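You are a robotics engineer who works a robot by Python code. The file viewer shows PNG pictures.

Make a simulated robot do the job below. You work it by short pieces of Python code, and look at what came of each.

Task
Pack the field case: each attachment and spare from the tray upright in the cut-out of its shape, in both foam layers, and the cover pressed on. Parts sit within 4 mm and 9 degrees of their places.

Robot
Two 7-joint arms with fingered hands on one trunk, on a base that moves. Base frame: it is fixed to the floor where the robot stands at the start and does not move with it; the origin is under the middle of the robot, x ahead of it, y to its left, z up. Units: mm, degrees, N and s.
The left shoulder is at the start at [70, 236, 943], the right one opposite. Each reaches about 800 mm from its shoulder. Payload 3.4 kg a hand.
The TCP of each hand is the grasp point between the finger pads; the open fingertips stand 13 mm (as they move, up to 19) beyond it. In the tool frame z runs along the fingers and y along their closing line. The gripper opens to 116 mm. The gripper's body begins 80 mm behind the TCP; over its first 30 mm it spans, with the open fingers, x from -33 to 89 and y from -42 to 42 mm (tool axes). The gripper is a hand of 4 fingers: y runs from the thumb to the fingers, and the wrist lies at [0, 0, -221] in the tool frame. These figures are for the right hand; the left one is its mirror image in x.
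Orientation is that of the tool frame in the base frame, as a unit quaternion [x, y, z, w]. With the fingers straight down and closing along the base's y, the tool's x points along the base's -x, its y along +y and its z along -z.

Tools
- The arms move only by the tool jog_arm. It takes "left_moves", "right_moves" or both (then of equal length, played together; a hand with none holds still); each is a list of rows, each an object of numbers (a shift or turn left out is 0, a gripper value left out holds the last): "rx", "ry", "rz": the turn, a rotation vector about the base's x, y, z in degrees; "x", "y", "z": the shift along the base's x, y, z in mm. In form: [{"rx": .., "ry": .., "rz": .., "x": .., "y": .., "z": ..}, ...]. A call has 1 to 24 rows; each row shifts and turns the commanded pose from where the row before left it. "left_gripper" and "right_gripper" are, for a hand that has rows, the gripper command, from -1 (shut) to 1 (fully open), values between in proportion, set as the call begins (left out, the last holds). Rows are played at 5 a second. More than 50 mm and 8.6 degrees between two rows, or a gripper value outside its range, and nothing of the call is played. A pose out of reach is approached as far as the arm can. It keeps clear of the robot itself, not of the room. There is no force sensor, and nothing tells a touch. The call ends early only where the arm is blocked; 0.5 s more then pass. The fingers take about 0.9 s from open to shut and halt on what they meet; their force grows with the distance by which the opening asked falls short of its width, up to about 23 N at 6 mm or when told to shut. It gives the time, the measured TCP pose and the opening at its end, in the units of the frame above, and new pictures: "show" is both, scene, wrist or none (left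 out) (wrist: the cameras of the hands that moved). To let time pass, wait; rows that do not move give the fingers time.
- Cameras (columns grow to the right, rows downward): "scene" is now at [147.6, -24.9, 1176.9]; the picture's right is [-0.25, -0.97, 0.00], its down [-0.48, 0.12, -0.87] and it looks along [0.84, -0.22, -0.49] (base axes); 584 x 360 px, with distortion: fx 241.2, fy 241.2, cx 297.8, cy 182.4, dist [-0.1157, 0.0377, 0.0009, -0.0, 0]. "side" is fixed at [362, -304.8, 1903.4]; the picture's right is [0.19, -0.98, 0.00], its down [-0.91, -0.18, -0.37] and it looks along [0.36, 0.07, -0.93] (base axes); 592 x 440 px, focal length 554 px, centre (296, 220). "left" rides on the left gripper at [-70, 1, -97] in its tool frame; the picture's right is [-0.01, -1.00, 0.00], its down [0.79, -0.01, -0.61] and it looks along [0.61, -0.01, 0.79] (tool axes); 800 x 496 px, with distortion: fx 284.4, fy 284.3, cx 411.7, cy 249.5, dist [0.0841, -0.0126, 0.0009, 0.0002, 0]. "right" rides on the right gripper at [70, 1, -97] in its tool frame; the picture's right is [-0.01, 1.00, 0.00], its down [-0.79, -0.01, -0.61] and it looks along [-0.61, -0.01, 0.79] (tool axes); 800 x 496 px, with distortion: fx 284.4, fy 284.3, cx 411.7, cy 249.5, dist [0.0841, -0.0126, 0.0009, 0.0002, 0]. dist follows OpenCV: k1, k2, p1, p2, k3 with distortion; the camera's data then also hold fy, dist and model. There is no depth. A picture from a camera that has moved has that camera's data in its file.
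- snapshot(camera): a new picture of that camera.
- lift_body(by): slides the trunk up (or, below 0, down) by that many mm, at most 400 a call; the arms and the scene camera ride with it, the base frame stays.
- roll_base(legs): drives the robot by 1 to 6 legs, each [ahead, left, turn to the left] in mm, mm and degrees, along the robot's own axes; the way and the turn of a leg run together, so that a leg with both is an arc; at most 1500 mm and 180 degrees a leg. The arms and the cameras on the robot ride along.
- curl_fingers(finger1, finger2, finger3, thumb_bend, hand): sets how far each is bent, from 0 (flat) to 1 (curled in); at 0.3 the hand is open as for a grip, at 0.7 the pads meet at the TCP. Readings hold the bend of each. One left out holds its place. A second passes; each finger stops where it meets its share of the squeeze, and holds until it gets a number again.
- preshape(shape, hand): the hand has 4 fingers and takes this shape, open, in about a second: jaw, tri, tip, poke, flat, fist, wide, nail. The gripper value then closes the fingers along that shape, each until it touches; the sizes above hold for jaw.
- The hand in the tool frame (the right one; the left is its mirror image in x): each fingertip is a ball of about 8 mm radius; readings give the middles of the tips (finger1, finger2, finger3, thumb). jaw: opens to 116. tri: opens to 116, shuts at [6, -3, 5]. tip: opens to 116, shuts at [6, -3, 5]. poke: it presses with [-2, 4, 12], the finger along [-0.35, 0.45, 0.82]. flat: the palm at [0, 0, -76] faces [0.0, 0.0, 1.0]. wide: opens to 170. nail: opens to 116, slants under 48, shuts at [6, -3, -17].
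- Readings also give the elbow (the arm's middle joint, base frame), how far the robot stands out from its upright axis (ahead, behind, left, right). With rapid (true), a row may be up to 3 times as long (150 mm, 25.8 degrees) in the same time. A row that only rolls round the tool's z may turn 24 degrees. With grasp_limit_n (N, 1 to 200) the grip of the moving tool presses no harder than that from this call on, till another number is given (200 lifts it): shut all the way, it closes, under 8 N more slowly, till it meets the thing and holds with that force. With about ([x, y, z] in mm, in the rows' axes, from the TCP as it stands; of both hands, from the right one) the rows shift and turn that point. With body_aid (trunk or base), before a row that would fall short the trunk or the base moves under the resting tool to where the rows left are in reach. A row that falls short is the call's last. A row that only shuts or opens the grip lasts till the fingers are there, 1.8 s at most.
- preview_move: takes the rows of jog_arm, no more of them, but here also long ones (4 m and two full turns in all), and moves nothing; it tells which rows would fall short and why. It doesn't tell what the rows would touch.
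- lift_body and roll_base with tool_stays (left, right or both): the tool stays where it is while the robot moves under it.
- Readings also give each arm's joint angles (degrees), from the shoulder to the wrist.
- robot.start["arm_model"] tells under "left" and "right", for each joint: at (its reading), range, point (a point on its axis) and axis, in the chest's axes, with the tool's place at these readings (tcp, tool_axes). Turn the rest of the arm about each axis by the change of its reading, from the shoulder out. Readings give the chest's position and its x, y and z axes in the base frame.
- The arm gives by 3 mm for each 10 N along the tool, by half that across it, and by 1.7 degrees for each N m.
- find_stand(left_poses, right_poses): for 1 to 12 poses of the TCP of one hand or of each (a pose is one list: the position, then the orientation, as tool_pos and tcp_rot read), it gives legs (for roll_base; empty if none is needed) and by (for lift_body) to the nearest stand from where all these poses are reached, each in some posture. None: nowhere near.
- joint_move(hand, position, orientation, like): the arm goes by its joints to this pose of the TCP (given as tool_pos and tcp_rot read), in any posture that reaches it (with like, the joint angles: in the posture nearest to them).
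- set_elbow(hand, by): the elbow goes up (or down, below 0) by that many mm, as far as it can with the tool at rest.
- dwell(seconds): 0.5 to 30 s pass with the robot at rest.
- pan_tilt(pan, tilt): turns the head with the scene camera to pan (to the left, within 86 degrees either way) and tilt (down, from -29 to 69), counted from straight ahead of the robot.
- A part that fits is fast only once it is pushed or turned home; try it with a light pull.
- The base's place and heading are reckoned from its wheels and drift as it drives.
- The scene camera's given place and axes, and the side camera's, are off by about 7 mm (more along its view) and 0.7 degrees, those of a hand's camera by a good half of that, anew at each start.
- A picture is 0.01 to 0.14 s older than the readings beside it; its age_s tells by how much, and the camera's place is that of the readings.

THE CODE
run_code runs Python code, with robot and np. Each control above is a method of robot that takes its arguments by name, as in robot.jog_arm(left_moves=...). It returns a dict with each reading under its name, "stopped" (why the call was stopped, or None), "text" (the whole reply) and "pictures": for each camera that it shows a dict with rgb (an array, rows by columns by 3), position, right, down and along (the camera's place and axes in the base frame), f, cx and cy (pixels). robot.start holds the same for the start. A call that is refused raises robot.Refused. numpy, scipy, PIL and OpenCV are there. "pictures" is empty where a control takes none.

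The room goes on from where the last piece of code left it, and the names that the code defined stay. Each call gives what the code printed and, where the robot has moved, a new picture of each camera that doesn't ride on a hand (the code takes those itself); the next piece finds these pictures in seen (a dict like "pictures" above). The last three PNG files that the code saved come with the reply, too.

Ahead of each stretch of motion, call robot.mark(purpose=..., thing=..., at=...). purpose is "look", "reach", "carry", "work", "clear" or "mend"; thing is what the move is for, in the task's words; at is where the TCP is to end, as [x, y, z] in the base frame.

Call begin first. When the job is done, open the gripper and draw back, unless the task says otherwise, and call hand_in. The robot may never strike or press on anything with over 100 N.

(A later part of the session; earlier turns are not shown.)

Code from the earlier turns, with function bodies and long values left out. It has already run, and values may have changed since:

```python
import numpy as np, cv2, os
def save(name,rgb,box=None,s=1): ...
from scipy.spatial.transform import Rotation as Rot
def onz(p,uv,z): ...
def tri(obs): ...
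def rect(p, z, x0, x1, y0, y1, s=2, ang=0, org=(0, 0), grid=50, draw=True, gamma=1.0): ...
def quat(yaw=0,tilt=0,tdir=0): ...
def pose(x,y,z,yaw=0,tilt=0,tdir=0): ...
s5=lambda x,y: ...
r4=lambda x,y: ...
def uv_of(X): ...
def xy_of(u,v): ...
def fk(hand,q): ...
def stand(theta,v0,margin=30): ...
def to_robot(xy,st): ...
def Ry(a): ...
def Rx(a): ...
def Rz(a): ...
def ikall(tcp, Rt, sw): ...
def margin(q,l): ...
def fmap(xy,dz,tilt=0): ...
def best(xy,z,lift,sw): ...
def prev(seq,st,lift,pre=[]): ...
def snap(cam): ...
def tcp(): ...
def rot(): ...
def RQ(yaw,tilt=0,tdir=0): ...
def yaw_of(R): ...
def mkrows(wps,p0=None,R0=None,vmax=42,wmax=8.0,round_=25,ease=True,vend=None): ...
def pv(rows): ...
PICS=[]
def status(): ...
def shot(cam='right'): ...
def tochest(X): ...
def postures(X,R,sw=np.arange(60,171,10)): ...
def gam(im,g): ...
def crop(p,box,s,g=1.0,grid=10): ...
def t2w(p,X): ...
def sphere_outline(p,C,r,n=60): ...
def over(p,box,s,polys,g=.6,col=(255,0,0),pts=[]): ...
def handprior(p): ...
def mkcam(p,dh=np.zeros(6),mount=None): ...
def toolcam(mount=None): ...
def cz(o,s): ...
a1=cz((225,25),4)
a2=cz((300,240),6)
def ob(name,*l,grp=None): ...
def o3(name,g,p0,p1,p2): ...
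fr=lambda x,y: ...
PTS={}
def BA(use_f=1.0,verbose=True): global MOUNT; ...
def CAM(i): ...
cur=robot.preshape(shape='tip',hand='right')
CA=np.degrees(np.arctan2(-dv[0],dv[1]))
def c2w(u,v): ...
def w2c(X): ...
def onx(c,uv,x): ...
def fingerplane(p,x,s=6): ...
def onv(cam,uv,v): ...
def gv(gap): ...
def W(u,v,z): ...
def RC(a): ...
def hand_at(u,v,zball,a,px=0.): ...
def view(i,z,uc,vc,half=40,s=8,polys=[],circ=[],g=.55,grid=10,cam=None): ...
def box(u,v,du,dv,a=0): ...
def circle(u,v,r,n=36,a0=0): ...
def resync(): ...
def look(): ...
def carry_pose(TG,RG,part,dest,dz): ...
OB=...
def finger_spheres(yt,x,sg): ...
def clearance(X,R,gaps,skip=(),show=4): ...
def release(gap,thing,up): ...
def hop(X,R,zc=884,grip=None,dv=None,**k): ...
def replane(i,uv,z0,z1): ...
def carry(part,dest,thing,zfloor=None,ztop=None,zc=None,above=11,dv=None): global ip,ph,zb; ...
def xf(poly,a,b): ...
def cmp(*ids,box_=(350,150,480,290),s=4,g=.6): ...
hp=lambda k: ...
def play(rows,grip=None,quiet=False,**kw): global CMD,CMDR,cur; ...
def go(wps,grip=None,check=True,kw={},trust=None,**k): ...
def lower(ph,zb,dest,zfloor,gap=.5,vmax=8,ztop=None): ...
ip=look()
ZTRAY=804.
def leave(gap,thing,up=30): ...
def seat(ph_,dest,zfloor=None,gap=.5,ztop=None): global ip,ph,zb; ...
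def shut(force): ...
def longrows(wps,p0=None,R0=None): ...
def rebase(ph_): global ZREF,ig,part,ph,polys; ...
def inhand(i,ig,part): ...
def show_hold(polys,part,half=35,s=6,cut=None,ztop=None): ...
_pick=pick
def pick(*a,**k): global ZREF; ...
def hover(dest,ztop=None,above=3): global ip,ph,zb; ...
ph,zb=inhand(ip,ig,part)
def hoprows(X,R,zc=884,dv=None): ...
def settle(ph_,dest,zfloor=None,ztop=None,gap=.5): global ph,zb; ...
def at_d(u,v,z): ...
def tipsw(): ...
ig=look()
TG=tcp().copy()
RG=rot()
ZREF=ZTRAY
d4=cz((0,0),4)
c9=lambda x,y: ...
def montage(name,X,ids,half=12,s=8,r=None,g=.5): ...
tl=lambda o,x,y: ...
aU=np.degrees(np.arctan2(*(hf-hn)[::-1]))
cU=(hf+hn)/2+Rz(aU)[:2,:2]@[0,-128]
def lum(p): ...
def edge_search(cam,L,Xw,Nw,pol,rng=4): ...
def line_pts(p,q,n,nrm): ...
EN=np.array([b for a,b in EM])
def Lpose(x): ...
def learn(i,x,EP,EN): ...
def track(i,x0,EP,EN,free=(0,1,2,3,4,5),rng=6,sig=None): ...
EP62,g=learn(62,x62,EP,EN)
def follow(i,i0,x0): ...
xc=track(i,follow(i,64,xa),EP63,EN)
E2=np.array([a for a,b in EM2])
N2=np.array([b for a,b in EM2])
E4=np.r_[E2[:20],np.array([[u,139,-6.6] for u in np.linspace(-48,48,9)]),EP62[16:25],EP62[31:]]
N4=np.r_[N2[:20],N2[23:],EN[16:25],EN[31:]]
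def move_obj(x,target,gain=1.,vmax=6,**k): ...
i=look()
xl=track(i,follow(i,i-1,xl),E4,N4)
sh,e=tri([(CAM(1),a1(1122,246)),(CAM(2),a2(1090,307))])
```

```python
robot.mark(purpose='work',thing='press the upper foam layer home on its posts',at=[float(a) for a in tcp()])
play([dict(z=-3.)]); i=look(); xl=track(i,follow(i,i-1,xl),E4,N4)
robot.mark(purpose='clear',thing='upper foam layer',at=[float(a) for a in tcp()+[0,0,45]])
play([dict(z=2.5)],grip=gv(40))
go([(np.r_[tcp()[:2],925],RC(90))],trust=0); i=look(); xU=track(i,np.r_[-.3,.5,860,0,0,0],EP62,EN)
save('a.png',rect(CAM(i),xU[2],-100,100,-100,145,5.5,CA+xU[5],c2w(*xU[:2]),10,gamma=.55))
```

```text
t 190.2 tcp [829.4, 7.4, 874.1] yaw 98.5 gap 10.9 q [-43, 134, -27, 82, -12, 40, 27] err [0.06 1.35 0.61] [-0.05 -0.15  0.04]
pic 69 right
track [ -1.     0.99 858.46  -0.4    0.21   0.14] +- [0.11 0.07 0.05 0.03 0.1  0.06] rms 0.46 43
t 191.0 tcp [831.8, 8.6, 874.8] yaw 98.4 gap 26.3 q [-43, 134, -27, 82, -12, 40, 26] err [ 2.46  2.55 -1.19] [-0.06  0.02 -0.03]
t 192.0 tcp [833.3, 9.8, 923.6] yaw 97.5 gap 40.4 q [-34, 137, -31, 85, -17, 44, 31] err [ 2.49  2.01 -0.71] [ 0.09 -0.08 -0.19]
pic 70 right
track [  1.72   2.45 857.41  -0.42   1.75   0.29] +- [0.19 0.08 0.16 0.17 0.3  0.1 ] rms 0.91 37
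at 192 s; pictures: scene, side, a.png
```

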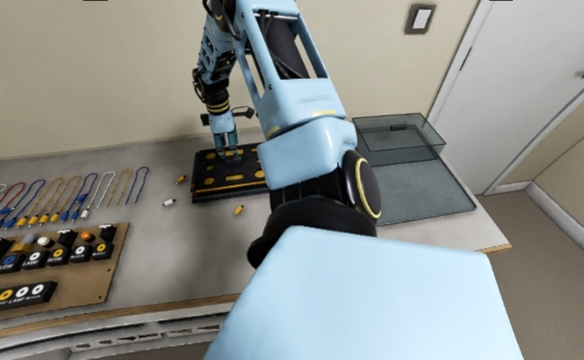

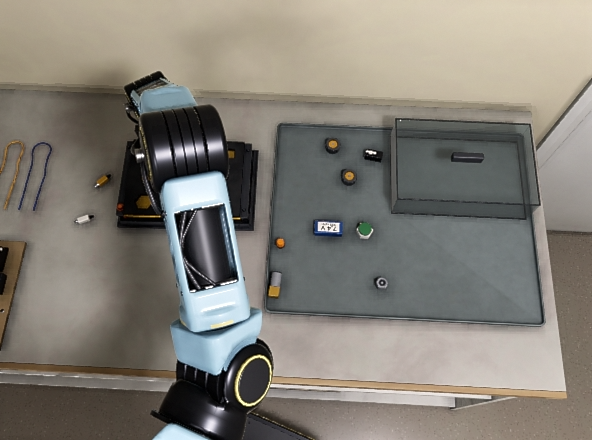

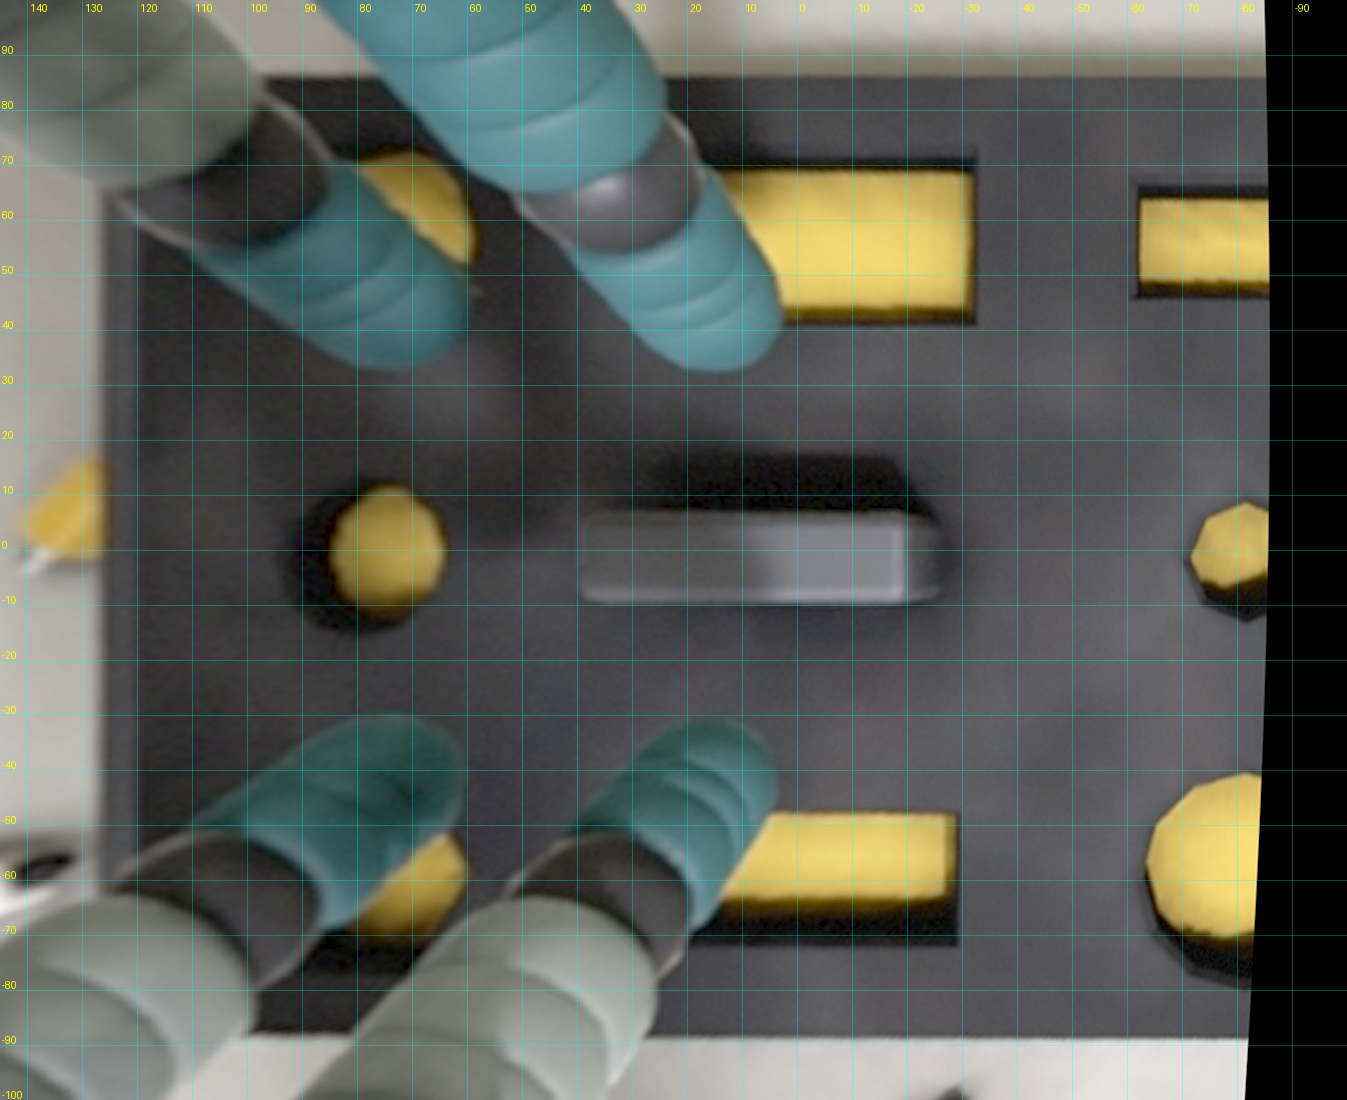

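```python
for z in (810,811,812,813): 
    q=(w2c(onz(CAM(4),np.array([d4(272,885),d4(152,735)]),z))-cU)@Rz(aU)[:2,:2]; print(z,q.round(1).tolist())
U0=np.array([.3,.8,.1]); ZUT=858.2; ZUF=ZUT-7.2
def UL(u,v,a=0): return np.r_[U0[:2]+Rz(U0[2])[:2,:2]@[u,v],a+U0[2]]
UC={'swFL':circle(*UL(58.3,80)[:2],19.3,12),'idler':circle(*UL(0,80)[:2],14,10,0),'hex':circle(*UL(-58.3,80)[:2],20,6,30),'batt':box(*UL(58.3,0)[:2],32,62.5),'motor':box(*UL(-58.3,0)[:2],24,56),'servo':box(*UL(58.3,-80)[:2],22,42),'beacon':circle(*UL(0,-80)[:2],11.5,8),'swNR':circle(*UL(-58.3,-80)[:2],19.3,12)}
for k in ('wideb','red','wheelB','smallb','hook','longb','gsq','wheelA','probe','upper','horn'): OB.pop(k,None)
for k in list(OB):
    if k.startswith(('post','pin')): del OB[k]
OB['handle']=(box(.3,.8,14,50),879.5); OB['foam']=(box(.3,.8,175,242),ZUT); OB['servo']=(OB['servo'][0],829)
lb=w2c(np.array([PTS['lab%d'%k] for k in (1,2,3,4)])); d_=lb[2]+lb[3]-lb[0]-lb[1]; part=np.r_[lb.mean(0),np.degrees(np.arctan2(d_[1],d_[0]))]; print(part)
X,R=hand_at(part[0],part[1],850,part[2])
robot.mark(purpose='reach',thing='battery',at=[float(a) for a in X-[0,0,30]])
t=tcp(); go([(W(-20,-150,918),None),(np.r_[X[:2],880],R),(X,R)],grip=gv(36),round_=20); i=look()
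save('a.png',view(i,824.5,part[0],part[1],40,7,[box(*part[:2],57,27,part[2])]))
```

```text
810 [[73.7, -29.9], [46.9, -28.6]]
811 [[73.1, -28.6], [46.4, -27.3]]
812 [[72.4, -27.4], [45.9, -26.0]]
813 [[71.8, -26.1], [45.4, -24.7]]
[ -91.77 -303.66   88.94]
t 194.5 tcp [784.2, -305.3, 853.6] yaw 96.6 gap 35.2 q [13, 129, -97, 107, -19, 22, -6] err [ 4.04  1.82 -1.26] [ 0.01 -0.16 -0.02]
pic 71 right
at 194 s; pictures: scene, side, a.png
```

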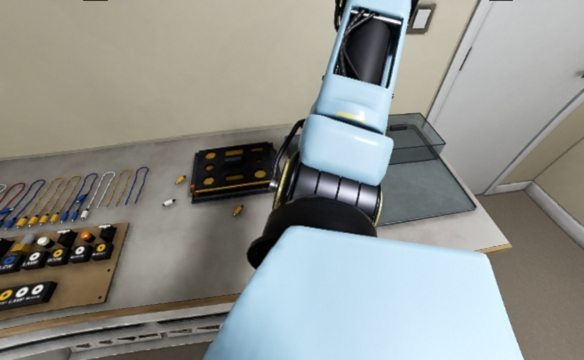

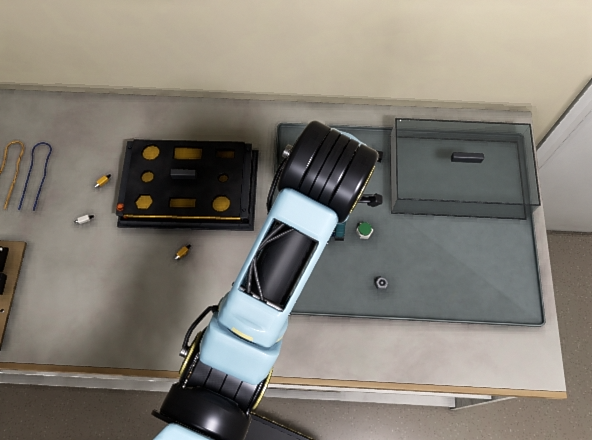

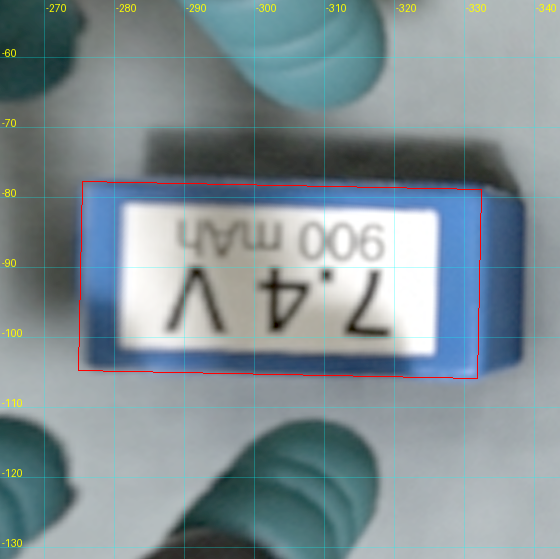

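```python
ZUF=ZUT-7.8
def carryU(part,dest,thing,above=9,dv=None,via=None):
    global ph,zb,ip
    X,R=carry_pose(TG,RG,part,dest,ZUT+above-ZTRAY); zc=TG[2]+(887-ZTRAY)
    robot.mark(purpose='carry',thing=thing,at=[float(a) for a in X-[0,0,above+ZUT-ZUF]])
    wps=[(np.r_[TG[:2],TG[2]+45],RG)]
    d=X[:2]-TG[:2]; L=np.linalg.norm(d); uv0=w2c(TG)
    f=float(np.clip((-215-uv0[1])/(w2c(X)[1]-uv0[1]),0.08,.5))
    mid=np.r_[TG[:2]+d*f,zc] if via is None else np.r_[c2w(*via),zc]
    tot=np.degrees((R*RG.inv()).as_rotvec()) if dv is None else np.array(dv,float)
    wps+=[(mid,Rot.from_rotvec(np.radians(tot*f))*RG,tot*f),(np.r_[X[:2],zc],R,tot*(1-f)),(X,R)]
    go(wps,round_=18); print('aim',X); ip=look(); ph,zb=inhand(ip,ig,part); print('part now',ph,zb)
part=np.array([-91.7,-304,88.9]); dest=UL(58.3,0,90); polys=[(box(*part[:2],56.5,27,part[2]),20.5)]
pick(part,820.5,part[2],0,36,force=16); del OB['batt']
carryU(part,dest,'battery to its cut-out in the upper layer')
show_hold(polys,part,half=40,s=5.5,cut=UC,ztop=ZUT)
```

```text
t 195.4 tcp [783.0, -307.2, 824.9] yaw 96.6 gap 35.2 q [14, 124, -99, 104, -19, 19, -7] err [ 3.73  0.33 -0.83] [ 0.01 -0.16  0.02]
aim [ 781.45 -306.54  825.5 ]
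196.4 24.3 [ 18.4  19.4 -18.5 -19. ]
196.7 24.3 [ 18.4  19.4 -18.5 -19. ]
pic 72 right
t 199.6 tcp [890.7, 16.9, 888.4] yaw 97.5 gap 24.3 q [-51, 126, -16, 62, -21, 52, 29] err [ 1.48  2.86 -0.09] [-0.14 -0.33 -0.26]
aim [890.85  14.82 888.44]
pic 73 right
part now [58.78  3.3  89.83] 867.1377093564995
Traceback (most recent call last):
  File "code94", line 17, in <module>
    show_hold(polys,part,half=40,s=5.5,cut=UC,ztop=ZUT)
    ~~~~~~~~~^^^^^^^^^^^^^^^^^^^^^^^^^^^^^^^^^^^^^^^^^^
  File "code53", line 14, in show_hold
    save('a.png',np.hstack([A,B,C_]))
                 ~~~~~~~~~^^^^^^^^^^
ValueError: all the input array dimensions except for the concatenation axis must match exactly, but along dimension 0, the array at index 0 has size 439 and the array at index 1 has size 440
at 200 s; pictures: scene, side
```

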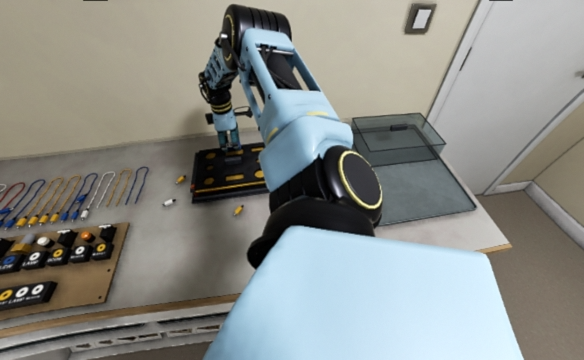

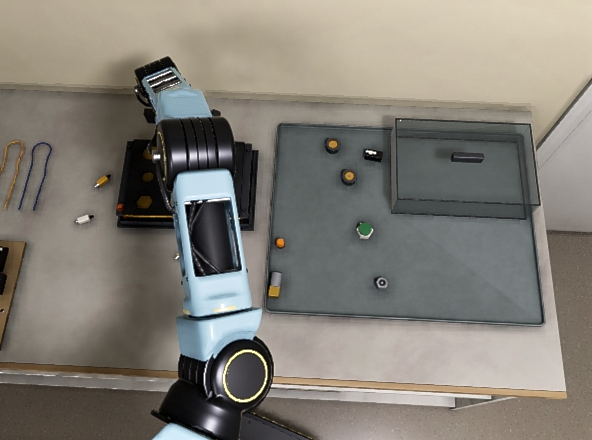

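```python
def hs(l): h=min(a.shape[0] for a in l); return np.hstack([a[:h] for a in l])
def show_hold(polys,part,half=35,s=6,cut=None,ztop=None):
    h0=polys[0][1]; ztop=ztop or ZUT; cut=cut or UC
    A=view(ig,ZREF+h0,part[0],part[1],half,s,[(q,ZREF+h,(255,0,0)) for q,h in polys])
    B=view(ip,zb+h0,ph[0],ph[1],half,s,[(xf(q,part,ph),zb+h,(255,0,0)) for q,h in polys]+[(q,ztop,(0,255,0)) for q in cut.values()])
    C_=view(ip,ztop,ph[0],ph[1],half*2,s/2,[(q,ztop,(0,255,0)) for q in cut.values()],grid=20)
    save('a.png',hs([A,B,C_]))
show_hold(polys,part,half=42,s=5.5)
save('b.png',view(ip,ZUT,20,-35,(75,60),6,[(q,ZUT,(0,255,0)) for q in UC.values()]))
```

```text
at 200 s; pictures: a.png, b.png
```

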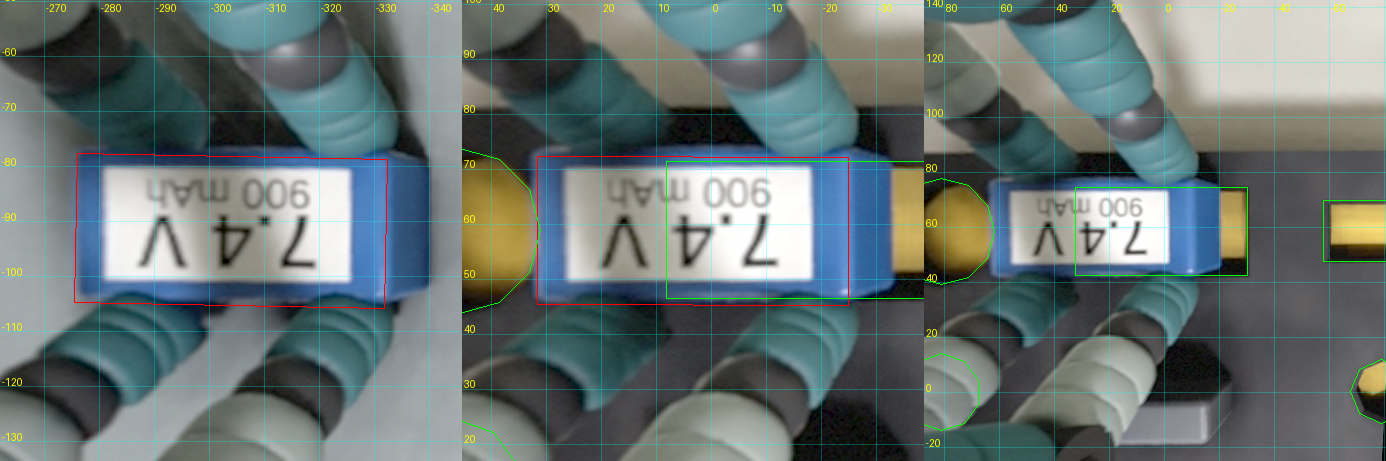

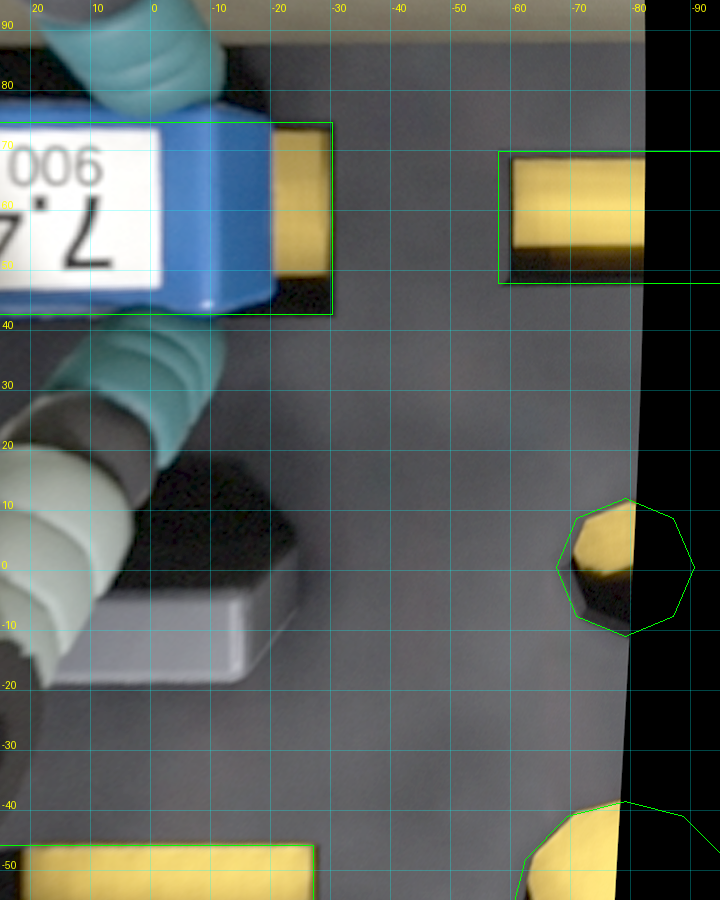

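```python
import inspect
print(dest, ph, zb, tcp())
print(OB.keys()); print(UC.keys())
```

```text
[58.6  0.9 90.1] [58.78  3.3  89.83] 867.1377093564995 [890.68  17.25 888.38]
dict_keys(['swA', 'swB', 'hex', 'beacon', 'motor', 'idler', 'servo', 'cover', 'handle', 'foam'])
dict_keys(['swFL', 'idler', 'hex', 'batt', 'motor', 'servo', 'beacon', 'swNR'])
at 200 s; pictures: none, as the robot has not moved
```

```python
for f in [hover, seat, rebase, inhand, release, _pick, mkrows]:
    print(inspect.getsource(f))
print(part)
settle([60,4.2,90],dest,zfloor=ZUF,ztop=ZUT)
print(ph,zb)
save('a.png',hs([view(ip,ZUT,dest[0],dest[1],50,5,[(q,ZUT,(0,255,0)) for q in UC.values()],grid=20), view(ip,zb+20,dest[0],dest[1],50,5,[(q,ZUT,(0,255,0)) for q in UC.values()]+[(box(ph[0],ph[1],20,50,ph[2]-90),zb+20,(255,0,0))],grid=20)]))
```

```text
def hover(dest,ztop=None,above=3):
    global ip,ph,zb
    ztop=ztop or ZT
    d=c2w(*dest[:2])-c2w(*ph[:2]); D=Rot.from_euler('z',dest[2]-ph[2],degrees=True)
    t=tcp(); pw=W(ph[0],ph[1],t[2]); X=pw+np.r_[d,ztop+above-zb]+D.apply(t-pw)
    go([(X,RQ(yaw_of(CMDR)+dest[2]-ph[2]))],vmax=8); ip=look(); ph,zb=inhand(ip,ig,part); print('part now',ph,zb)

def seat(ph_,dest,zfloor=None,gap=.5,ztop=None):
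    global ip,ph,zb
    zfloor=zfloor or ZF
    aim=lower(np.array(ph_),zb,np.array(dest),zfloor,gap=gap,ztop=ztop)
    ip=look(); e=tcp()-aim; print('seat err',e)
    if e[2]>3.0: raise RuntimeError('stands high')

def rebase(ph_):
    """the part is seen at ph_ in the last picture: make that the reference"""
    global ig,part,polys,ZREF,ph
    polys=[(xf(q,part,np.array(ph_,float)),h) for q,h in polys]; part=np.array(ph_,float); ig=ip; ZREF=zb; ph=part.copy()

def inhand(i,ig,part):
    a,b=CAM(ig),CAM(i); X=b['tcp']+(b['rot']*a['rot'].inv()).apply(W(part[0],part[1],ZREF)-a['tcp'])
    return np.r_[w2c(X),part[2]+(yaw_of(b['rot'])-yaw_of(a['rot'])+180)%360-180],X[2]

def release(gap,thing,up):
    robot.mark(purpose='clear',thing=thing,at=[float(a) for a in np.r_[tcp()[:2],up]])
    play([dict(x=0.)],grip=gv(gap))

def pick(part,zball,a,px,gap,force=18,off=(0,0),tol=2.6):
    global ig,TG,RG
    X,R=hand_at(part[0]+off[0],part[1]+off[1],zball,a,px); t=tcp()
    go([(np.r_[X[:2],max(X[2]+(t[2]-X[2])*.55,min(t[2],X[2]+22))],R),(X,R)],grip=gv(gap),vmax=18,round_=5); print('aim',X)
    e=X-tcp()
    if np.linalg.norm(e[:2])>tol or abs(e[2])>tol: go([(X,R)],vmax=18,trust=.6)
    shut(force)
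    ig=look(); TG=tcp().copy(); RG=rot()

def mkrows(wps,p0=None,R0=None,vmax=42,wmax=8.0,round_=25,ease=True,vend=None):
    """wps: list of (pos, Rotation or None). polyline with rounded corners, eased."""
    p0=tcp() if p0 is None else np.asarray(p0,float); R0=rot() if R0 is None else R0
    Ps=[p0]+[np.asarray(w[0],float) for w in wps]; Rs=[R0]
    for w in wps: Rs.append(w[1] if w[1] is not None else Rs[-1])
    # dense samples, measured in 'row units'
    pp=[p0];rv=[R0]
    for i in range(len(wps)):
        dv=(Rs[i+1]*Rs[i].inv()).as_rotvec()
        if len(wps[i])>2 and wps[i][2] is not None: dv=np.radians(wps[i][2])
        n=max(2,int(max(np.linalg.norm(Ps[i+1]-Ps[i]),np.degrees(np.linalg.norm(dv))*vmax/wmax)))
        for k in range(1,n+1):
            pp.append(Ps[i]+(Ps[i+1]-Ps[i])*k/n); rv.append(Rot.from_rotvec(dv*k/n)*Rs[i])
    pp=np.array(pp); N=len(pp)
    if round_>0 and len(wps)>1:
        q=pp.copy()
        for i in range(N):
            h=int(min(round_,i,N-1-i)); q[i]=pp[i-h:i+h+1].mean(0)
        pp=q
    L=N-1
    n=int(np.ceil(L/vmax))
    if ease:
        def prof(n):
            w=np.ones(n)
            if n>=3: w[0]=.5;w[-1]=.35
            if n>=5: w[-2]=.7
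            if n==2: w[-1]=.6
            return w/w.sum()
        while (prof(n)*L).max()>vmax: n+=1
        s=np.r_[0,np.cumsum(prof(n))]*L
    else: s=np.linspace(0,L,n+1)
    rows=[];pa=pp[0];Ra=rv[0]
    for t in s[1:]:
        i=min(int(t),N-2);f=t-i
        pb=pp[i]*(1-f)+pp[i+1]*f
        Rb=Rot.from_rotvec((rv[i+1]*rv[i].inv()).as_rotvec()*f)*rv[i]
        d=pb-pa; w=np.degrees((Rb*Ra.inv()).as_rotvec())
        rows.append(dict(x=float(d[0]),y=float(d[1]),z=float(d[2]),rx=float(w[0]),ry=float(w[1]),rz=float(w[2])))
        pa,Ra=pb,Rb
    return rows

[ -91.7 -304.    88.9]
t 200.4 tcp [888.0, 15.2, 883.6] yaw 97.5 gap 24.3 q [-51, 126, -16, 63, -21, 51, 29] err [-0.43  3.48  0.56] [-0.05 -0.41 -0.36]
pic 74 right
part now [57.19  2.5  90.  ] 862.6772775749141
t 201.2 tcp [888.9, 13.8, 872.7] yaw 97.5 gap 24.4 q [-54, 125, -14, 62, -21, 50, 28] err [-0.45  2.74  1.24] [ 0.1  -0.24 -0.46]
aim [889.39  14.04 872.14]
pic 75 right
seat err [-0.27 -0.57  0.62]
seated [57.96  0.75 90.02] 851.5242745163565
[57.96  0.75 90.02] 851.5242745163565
at 201 s; pictures: scene, side, a.png
```

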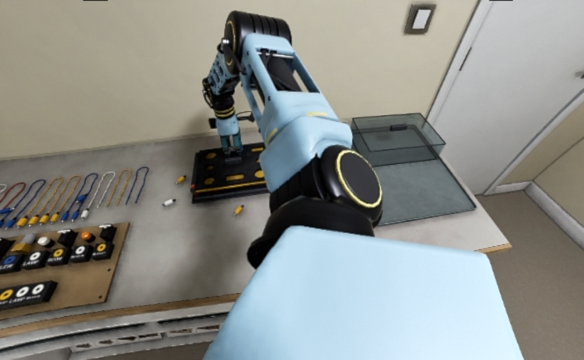

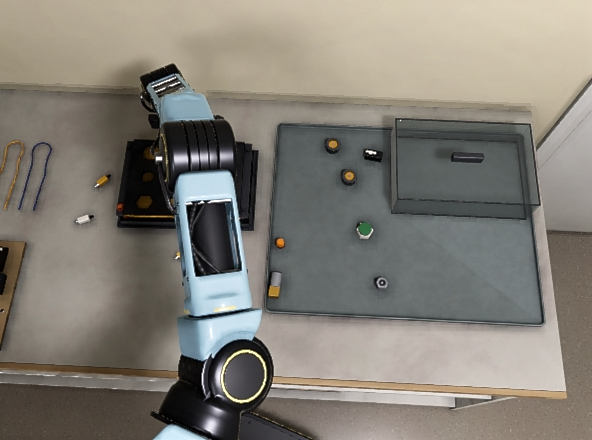

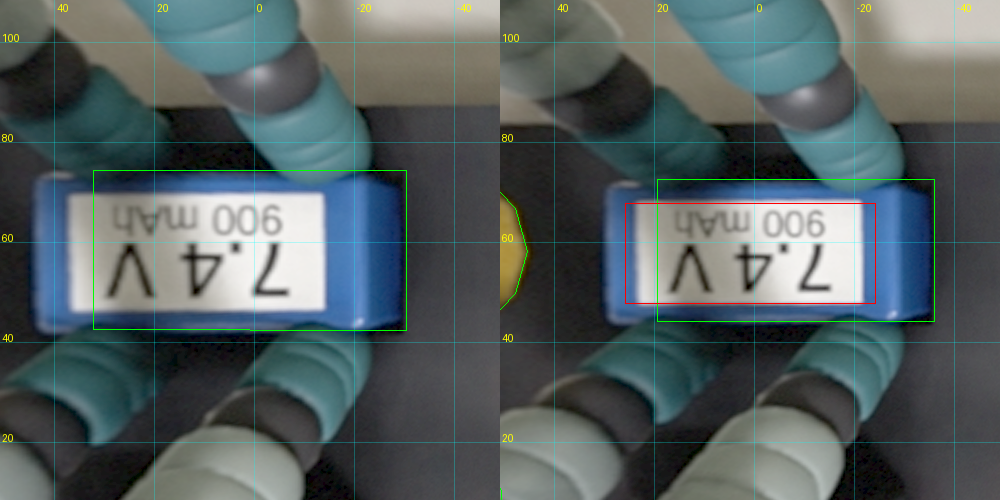

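```python
i=leave(36,'battery')
save('a.png',hs([view(i,ZUT,dest[0],dest[1],50,5,[(q,ZUT,(0,255,0)) for q in UC.values()],grid=20), view(i,ZUF+22,dest[0],dest[1],50,5,[(box(dest[0],dest[1],28,58,0),ZUF+22,(255,0,0))],grid=20)]))
save('b.png',PICS[i]['rgb'])
```

```text
t 202.6 tcp [889.3, 13.2, 873.1] yaw 98.0 gap 34.8 q [-54, 125, -14, 62, -21, 50, 28] err [-0.05  2.14  1.64] [ 0.1  -0.24 -0.05]
t 203.4 tcp [889.3, 15.3, 905.4] yaw 98.0 gap 35.5 q [-46, 126, -19, 65, -22, 53, 29] err [1.02 3.44 3.29] [ 0.1  -0.24 -0.05]
pic 76 right
at 203 s; pictures: scene, side, a.png, b.png
```

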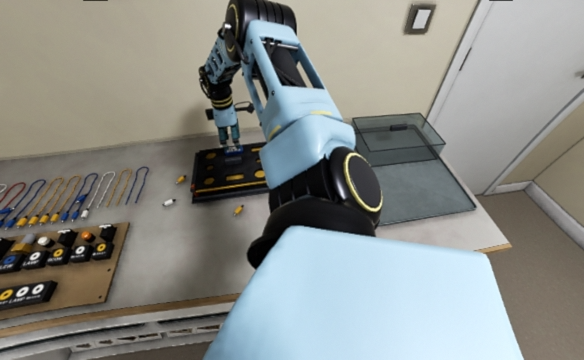

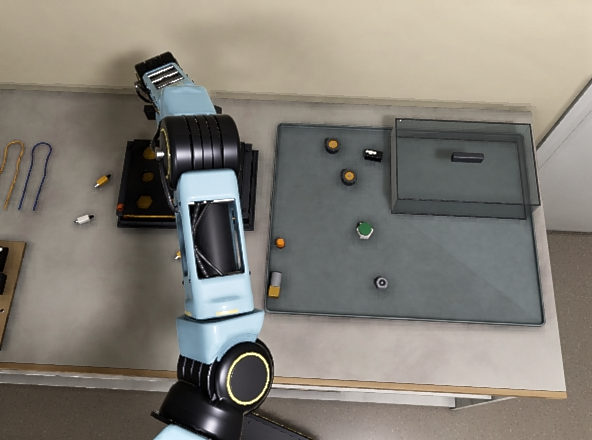

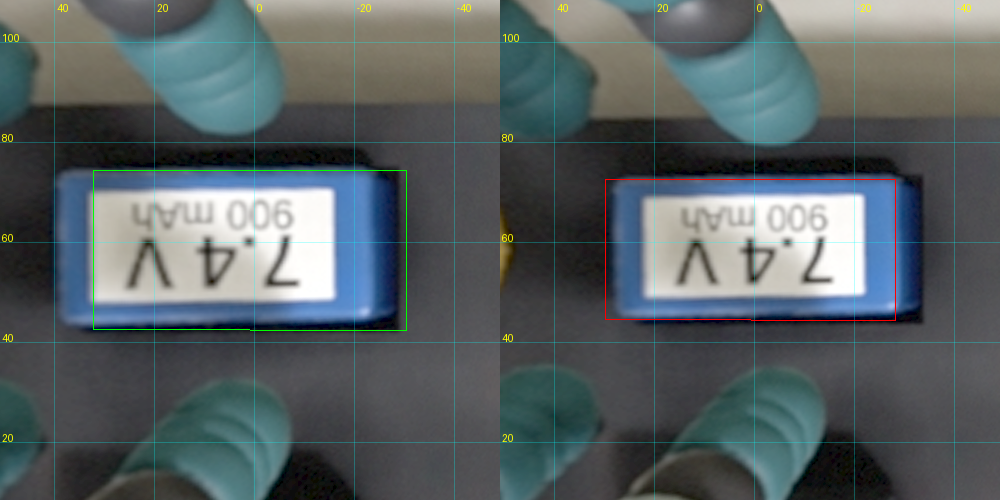

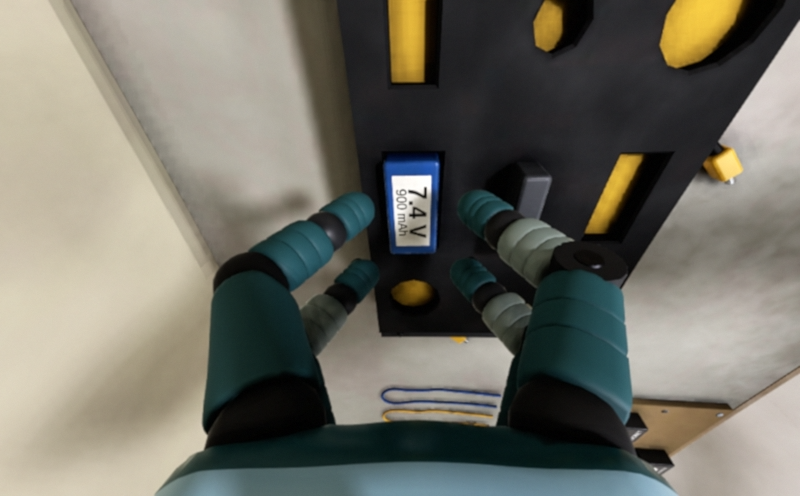

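```python
OB['batt']=(box(58.6,0.9,28,58,0),873)
X,R=hand_at(29,-349,820.5,90,19)
print(clearance(X,R,([33,42],[0,20,42]),skip=('swB',)))
Xd,Rd=hand_at(58.6,81,867,90,19); print(clearance(Xd,Rd,([33,42],[0,20,42]),skip=('foam',)))
robot.mark(purpose='reach',thing='small wheel',at=[float(a) for a in X])
hop(X+[0,0,32],R,zc=908,grip=gv(42))
i=look()
save('a.png',hs([view(i,822,29,-349,35,7,[(circle(29,-349,16.5),822,(255,0,0)),(circle(29,-349,16.5),804,(0,255,0))]),view(i,822,50,-370,80,7*35/80,grid=20)]))
save('b.png',PICS[i]['rgb'])
```

```text
[('swA', 19.4), ('servo', 31.3), ('hex', 66.1), ('cover', 78.0)]
[('batt', 44.2), ('handle', 48.3)]
t 206.2 tcp [902.1, -318.8, 856.5] yaw 97.5 gap 41.8 q [11, 114, -94, 71, -11, 42, -14] err [-0.95 -1.29 -0.81] [-0.15 -0.17 -0.19]
aim [ 904.55 -316.07  857.5 ]
pic 77 right
at 206 s; pictures: scene, side, a.png, b.png
```

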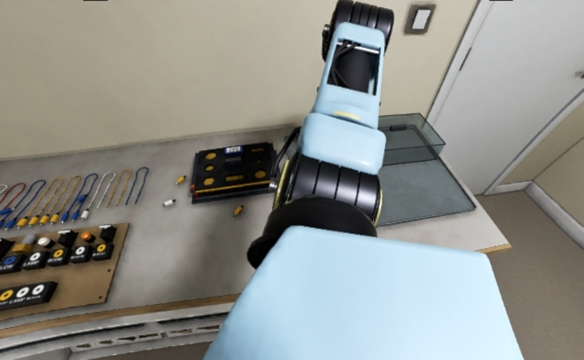

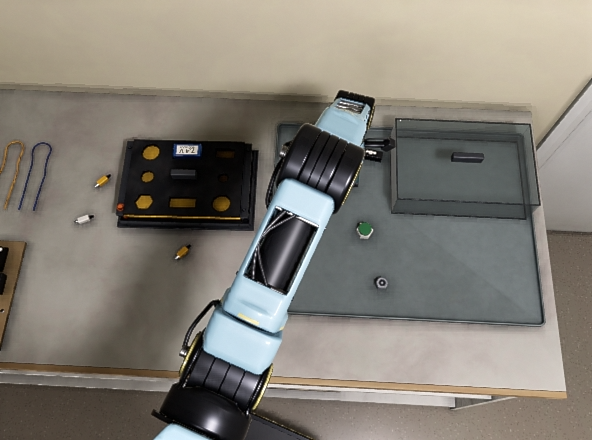

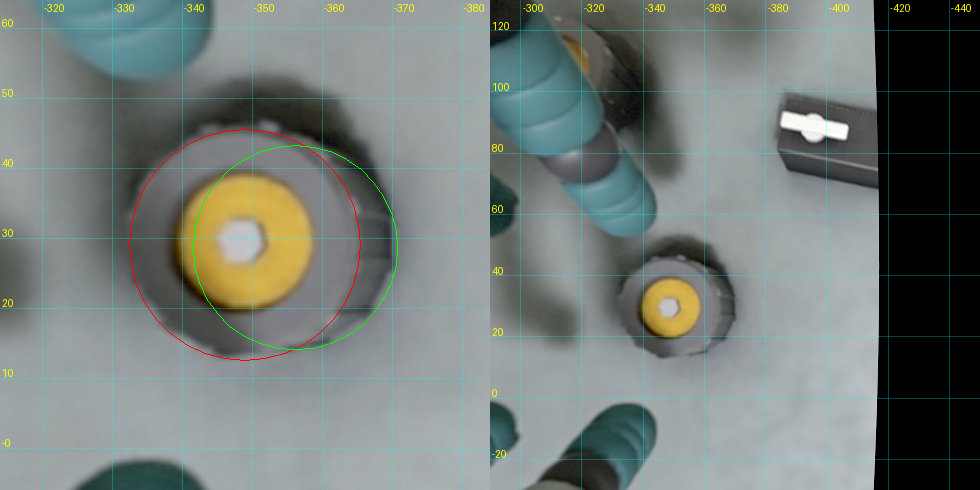

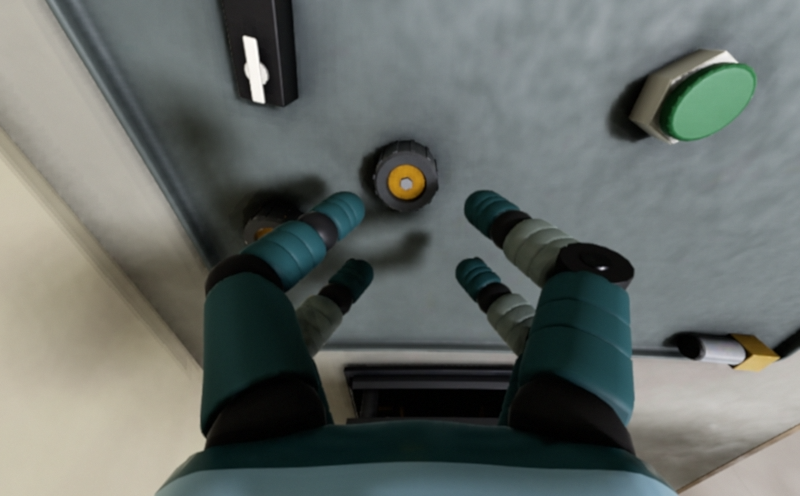

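```python
part=np.array([29.7,-349.,90.])
pick(part,818.5,90,19,42,force=16)
print(w2c(tipsw()),tipsw()[:,2])
polys=[(circle(part[0],part[1],16),18.),(circle(part[0],part[1],9.7),19.),(circle(part[0],part[1],16),0.)]
save('a.png',hs([view(ig,822,part[0],part[1],35,7,[(q,ZTRAY+h,(255,0,0)) for q,h in polys])]))
```

```text
t 207.4 tcp [905.8, -315.3, 823.9] yaw 97.5 gap 41.8 q [12, 107, -95, 66, -10, 41, -15] err [0.68 0.99 0.21] [-0.15 -0.17 -0.19]
aim [ 905.25 -315.97  823.5 ]
208.6 24.9 [ 23.8  13.4 -16.  -23.4]
209.4 19.8 [ 21.8   5.8  -7.3 -22.5]
209.7 19.8 [ 21.8   3.   -6.8 -22.1]
210.0 19.8 [ 21.8   3.   -6.8 -22.1]
pic 78 right
Traceback (most recent call last):
  File "code100", line 3, in <module>
    print(w2c(tipsw()),tipsw()[:,2])
                       ~~~~~~~^^^^^
TypeError: list indices must be integers or slices, not tuple
at 210 s; pictures: scene, side
```

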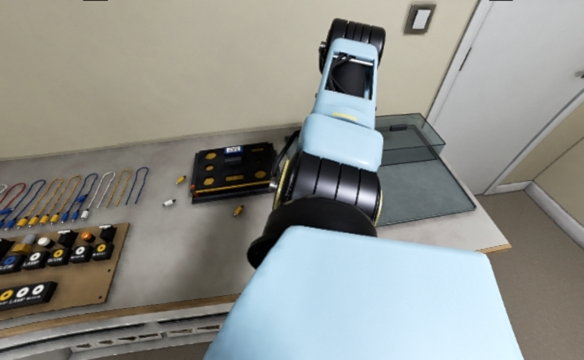

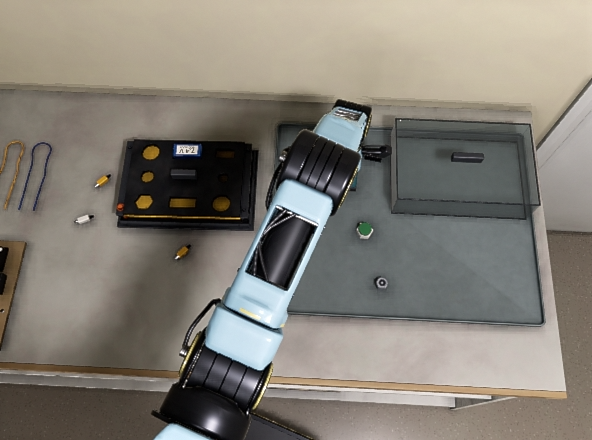

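```python
print(tipsw()); print(cur['right_fingertips'])
polys=[(circle(part[0],part[1],16),18.),(circle(part[0],part[1],9.7),19.),(circle(part[0],part[1],16),0.)]
save('a.png',hs([view(ig,822,part[0],part[1],35,7,[(q,ZTRAY+h,(255,0,0)) for q,h in polys])]))
save('b.png',PICS[ig]['rgb'])
```

```text
[[7.7, -349.3, 820.6], [26.6, -310.5, 821.0], [36.4, -311.0, 819.5], [51.6, -348.9, 820.5]]
[[19.3, 21.8, 3.8], [-19.5, 3.0, 3.4], [-19.1, -6.8, 4.9], [18.8, -22.1, 4.0]]
at 210 s; pictures: a.png, b.png
```

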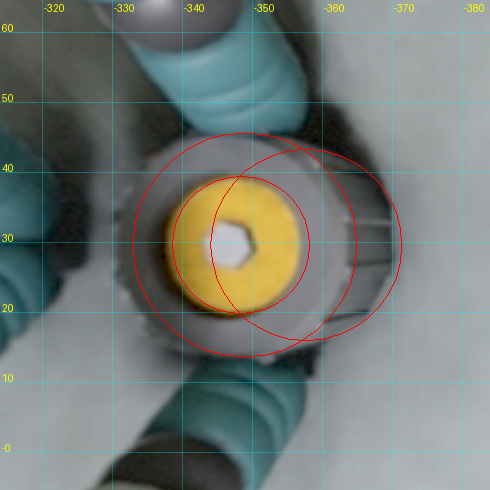

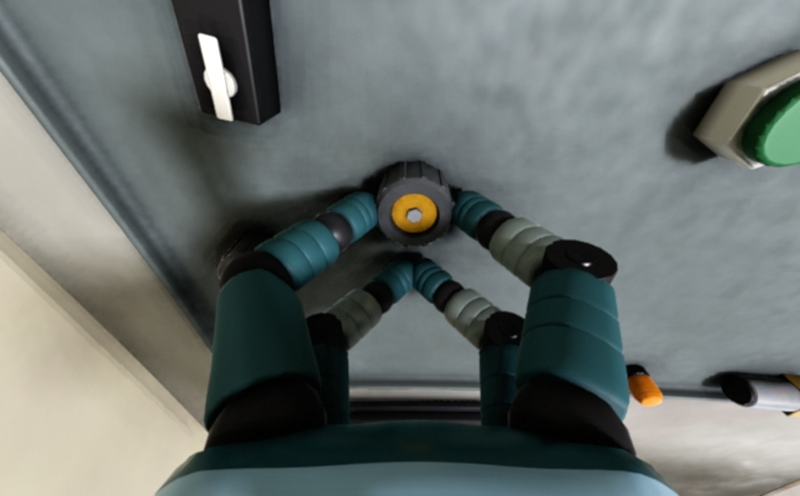

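```python
part=np.array([29.7,-348.3,90.])
polys=[(circle(part[0],part[1],16),20.),(circle(part[0],part[1],9.7),20.),(circle(part[0],part[1],16),0.)]
dest=UL(58.3,80,90)
carryU(part,dest,'small wheel')
show_hold(polys,part)
```

```text
t 214.1 tcp [876.4, 115.1, 885.6] yaw 97.5 gap 19.7 q [55, 56, -35, 40, -121, 90, 45] err [ 1.74  3.29 -2.01] [-0.16 -0.01 -0.12]
aim [875.84 113.15 887.62]
pic 79 right
part now [59.1  82.54 89.94] 865.1863741775766
at 214 s; pictures: scene, side, a.png
```

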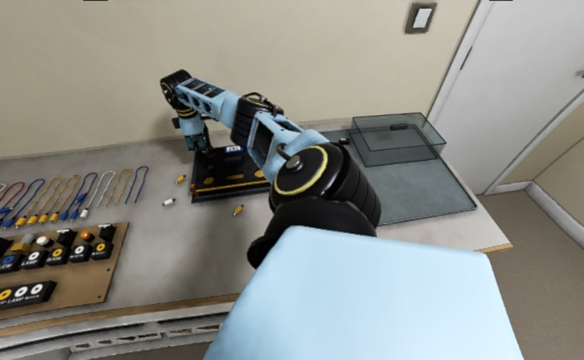

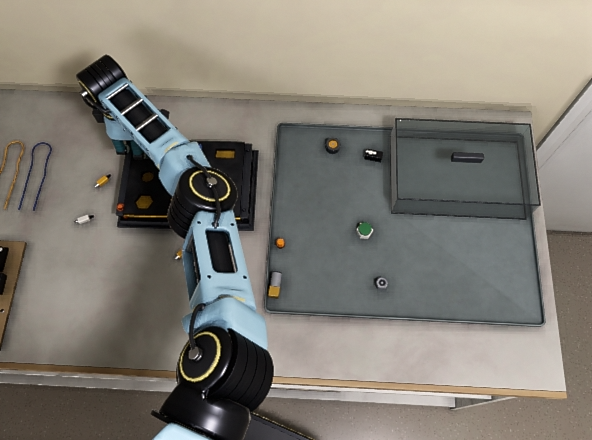

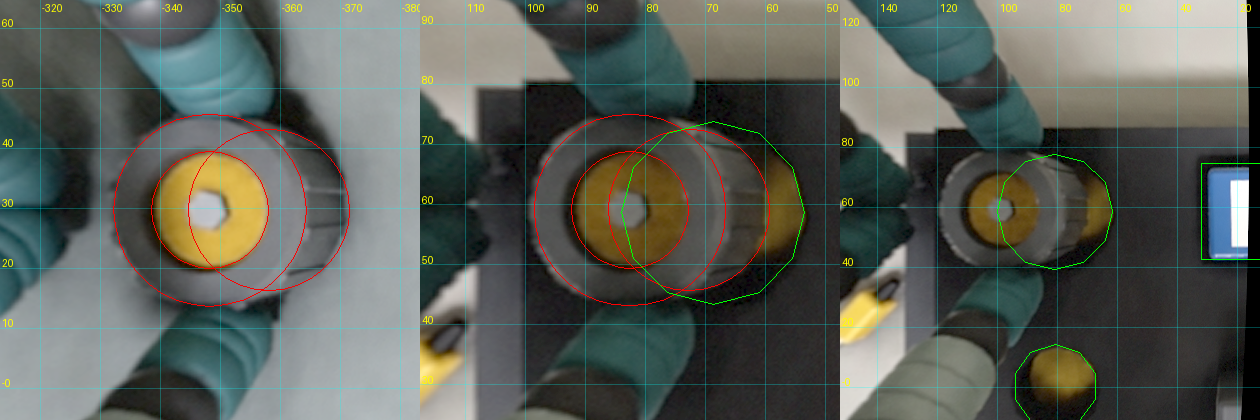

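```python
settle([59.0,82.6,90],dest,zfloor=ZUF,ztop=ZUT,gap=1.0)
show_hold(polys,part)
print(tipsw())
```

```text
t 215.0 tcp [875.3, 113.1, 871.9] yaw 97.7 gap 19.7 q [54, 55, -35, 39, -121, 89, 44] err [ 0.81  2.38 -1.55] [-0.16 -0.01 -0.05]
aim [876.07 113.48 871.81]
pic 80 right
seat err [-0.5  -0.03  0.4 ]
seated [58.1  81.28 90.14] 851.7912306756539
[[36.2, 80.2, 868.4], [55.1, 119.0, 868.7], [64.9, 118.6, 867.3], [80.1, 80.7, 868.3]]
at 215 s; pictures: scene, side, a.png
```

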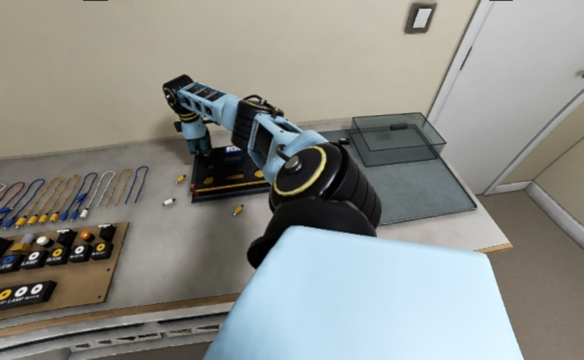

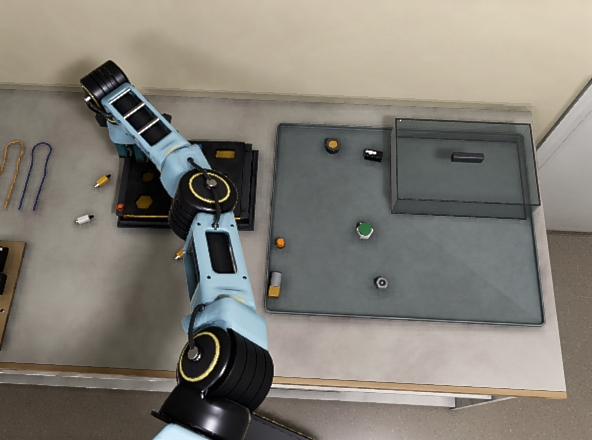

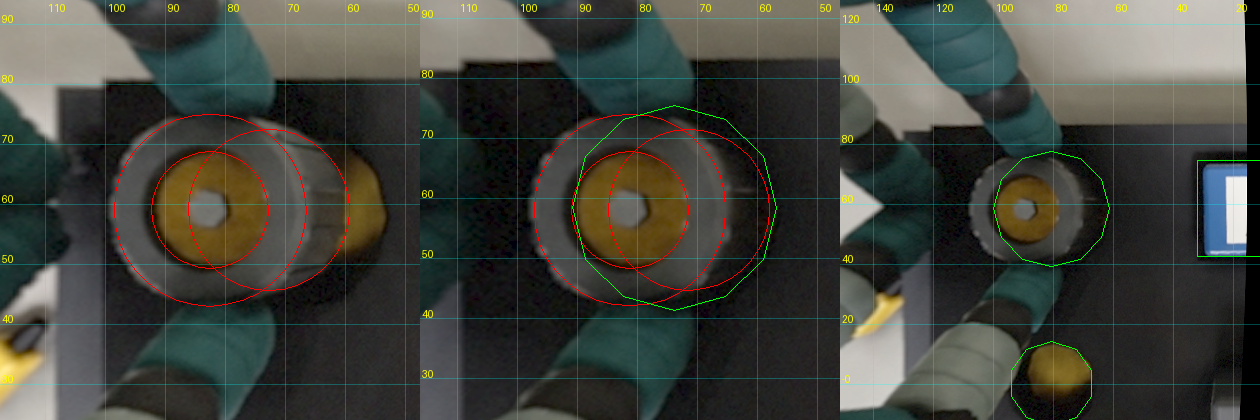

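```python
i=leave(42,'small wheel')
OB.pop('swB'); OB['sw1']=(circle(58.6,81,16.5),872)
save('a.png',hs([view(i,ZUF+20,dest[0],dest[1],35,7,[(circle(dest[0],dest[1],16),ZUF+20,(255,0,0))]+[(q,ZUT,(0,255,0)) for q in UC.values()])]))
X,R=hand_at(-208.8,-411.8,819,90,19)
print(clearance(X,R,([21,32],[0,20,32]),skip=('idler',)))
Xd,Rd=hand_at(0.2,80.8,867,90,19); print(clearance(Xd,Rd,([21,32],[0,20,32]),skip=('foam',)))
print(pv(longrows(hoprows(X+[0,0,32],R,zc=908)+[(X,R)])))
```

```text
t 216.4 tcp [875.6, 113.2, 871.9] yaw 97.5 gap 43.1 q [54, 55, -35, 39, -121, 88, 44] err [ 1.11  2.48 -1.55] [-0.15 -0.17 -0.22]
t 217.1 tcp [874.2, 112.5, 903.0] yaw 97.5 gap 42.3 q [55, 58, -35, 44, -120, 92, 46] err [-0.25  0.97  0.02] [-0.15 -0.17 -0.22]
pic 81 right
[('hex', 55.1), ('motor', 155.0), ('beacon', 158.7), ('servo', 229.3)]
[('sw1', 5.6), ('batt', 44.5), ('handle', 48.2)]
every row is in reach
at 217 s; pictures: scene, side, a.png
```

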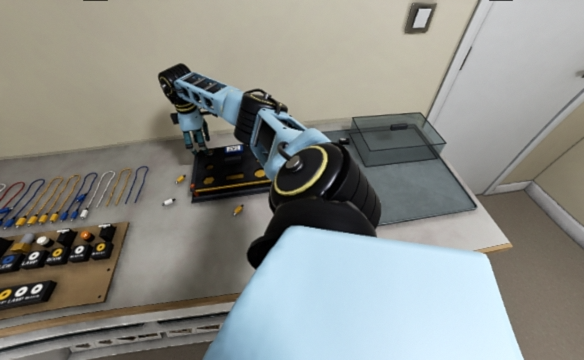

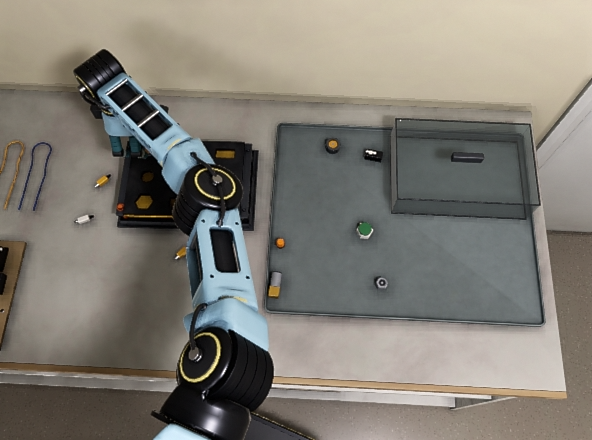

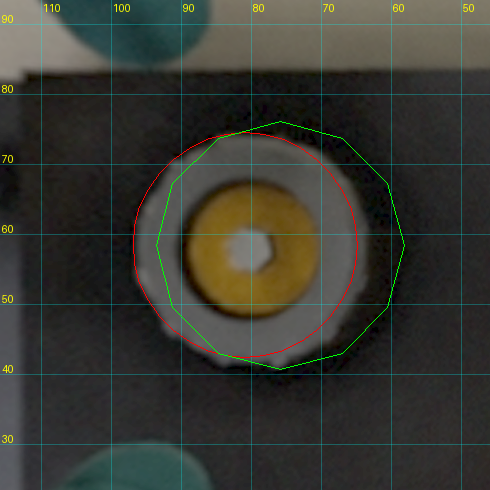

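```python
robot.mark(purpose='reach',thing='idler wheel',at=[float(a) for a in X])
hop(X+[0,0,32],R,zc=908,grip=gv(33))
i=look()
save('a.png',hs([view(i,824,-208.8,-411.8,28,9,[(circle(-208.8,-411.8,10.5),824,(255,0,0)),(circle(-208.8,-411.8,10.5),804,(0,255,0))])]))
save('b.png',PICS[i]['rgb'])
```

```text
t 221.2 tcp [677.2, -412.2, 857.5] yaw 97.5 gap 32.2 q [27, 140, -126, 118, -7, 14, -40] err [ 0.9  -0.33  1.35] [-0.   -0.   -0.19]
aim [ 677.36 -410.28  856.  ]
pic 82 right
at 221 s; pictures: scene, side, a.png, b.png
```

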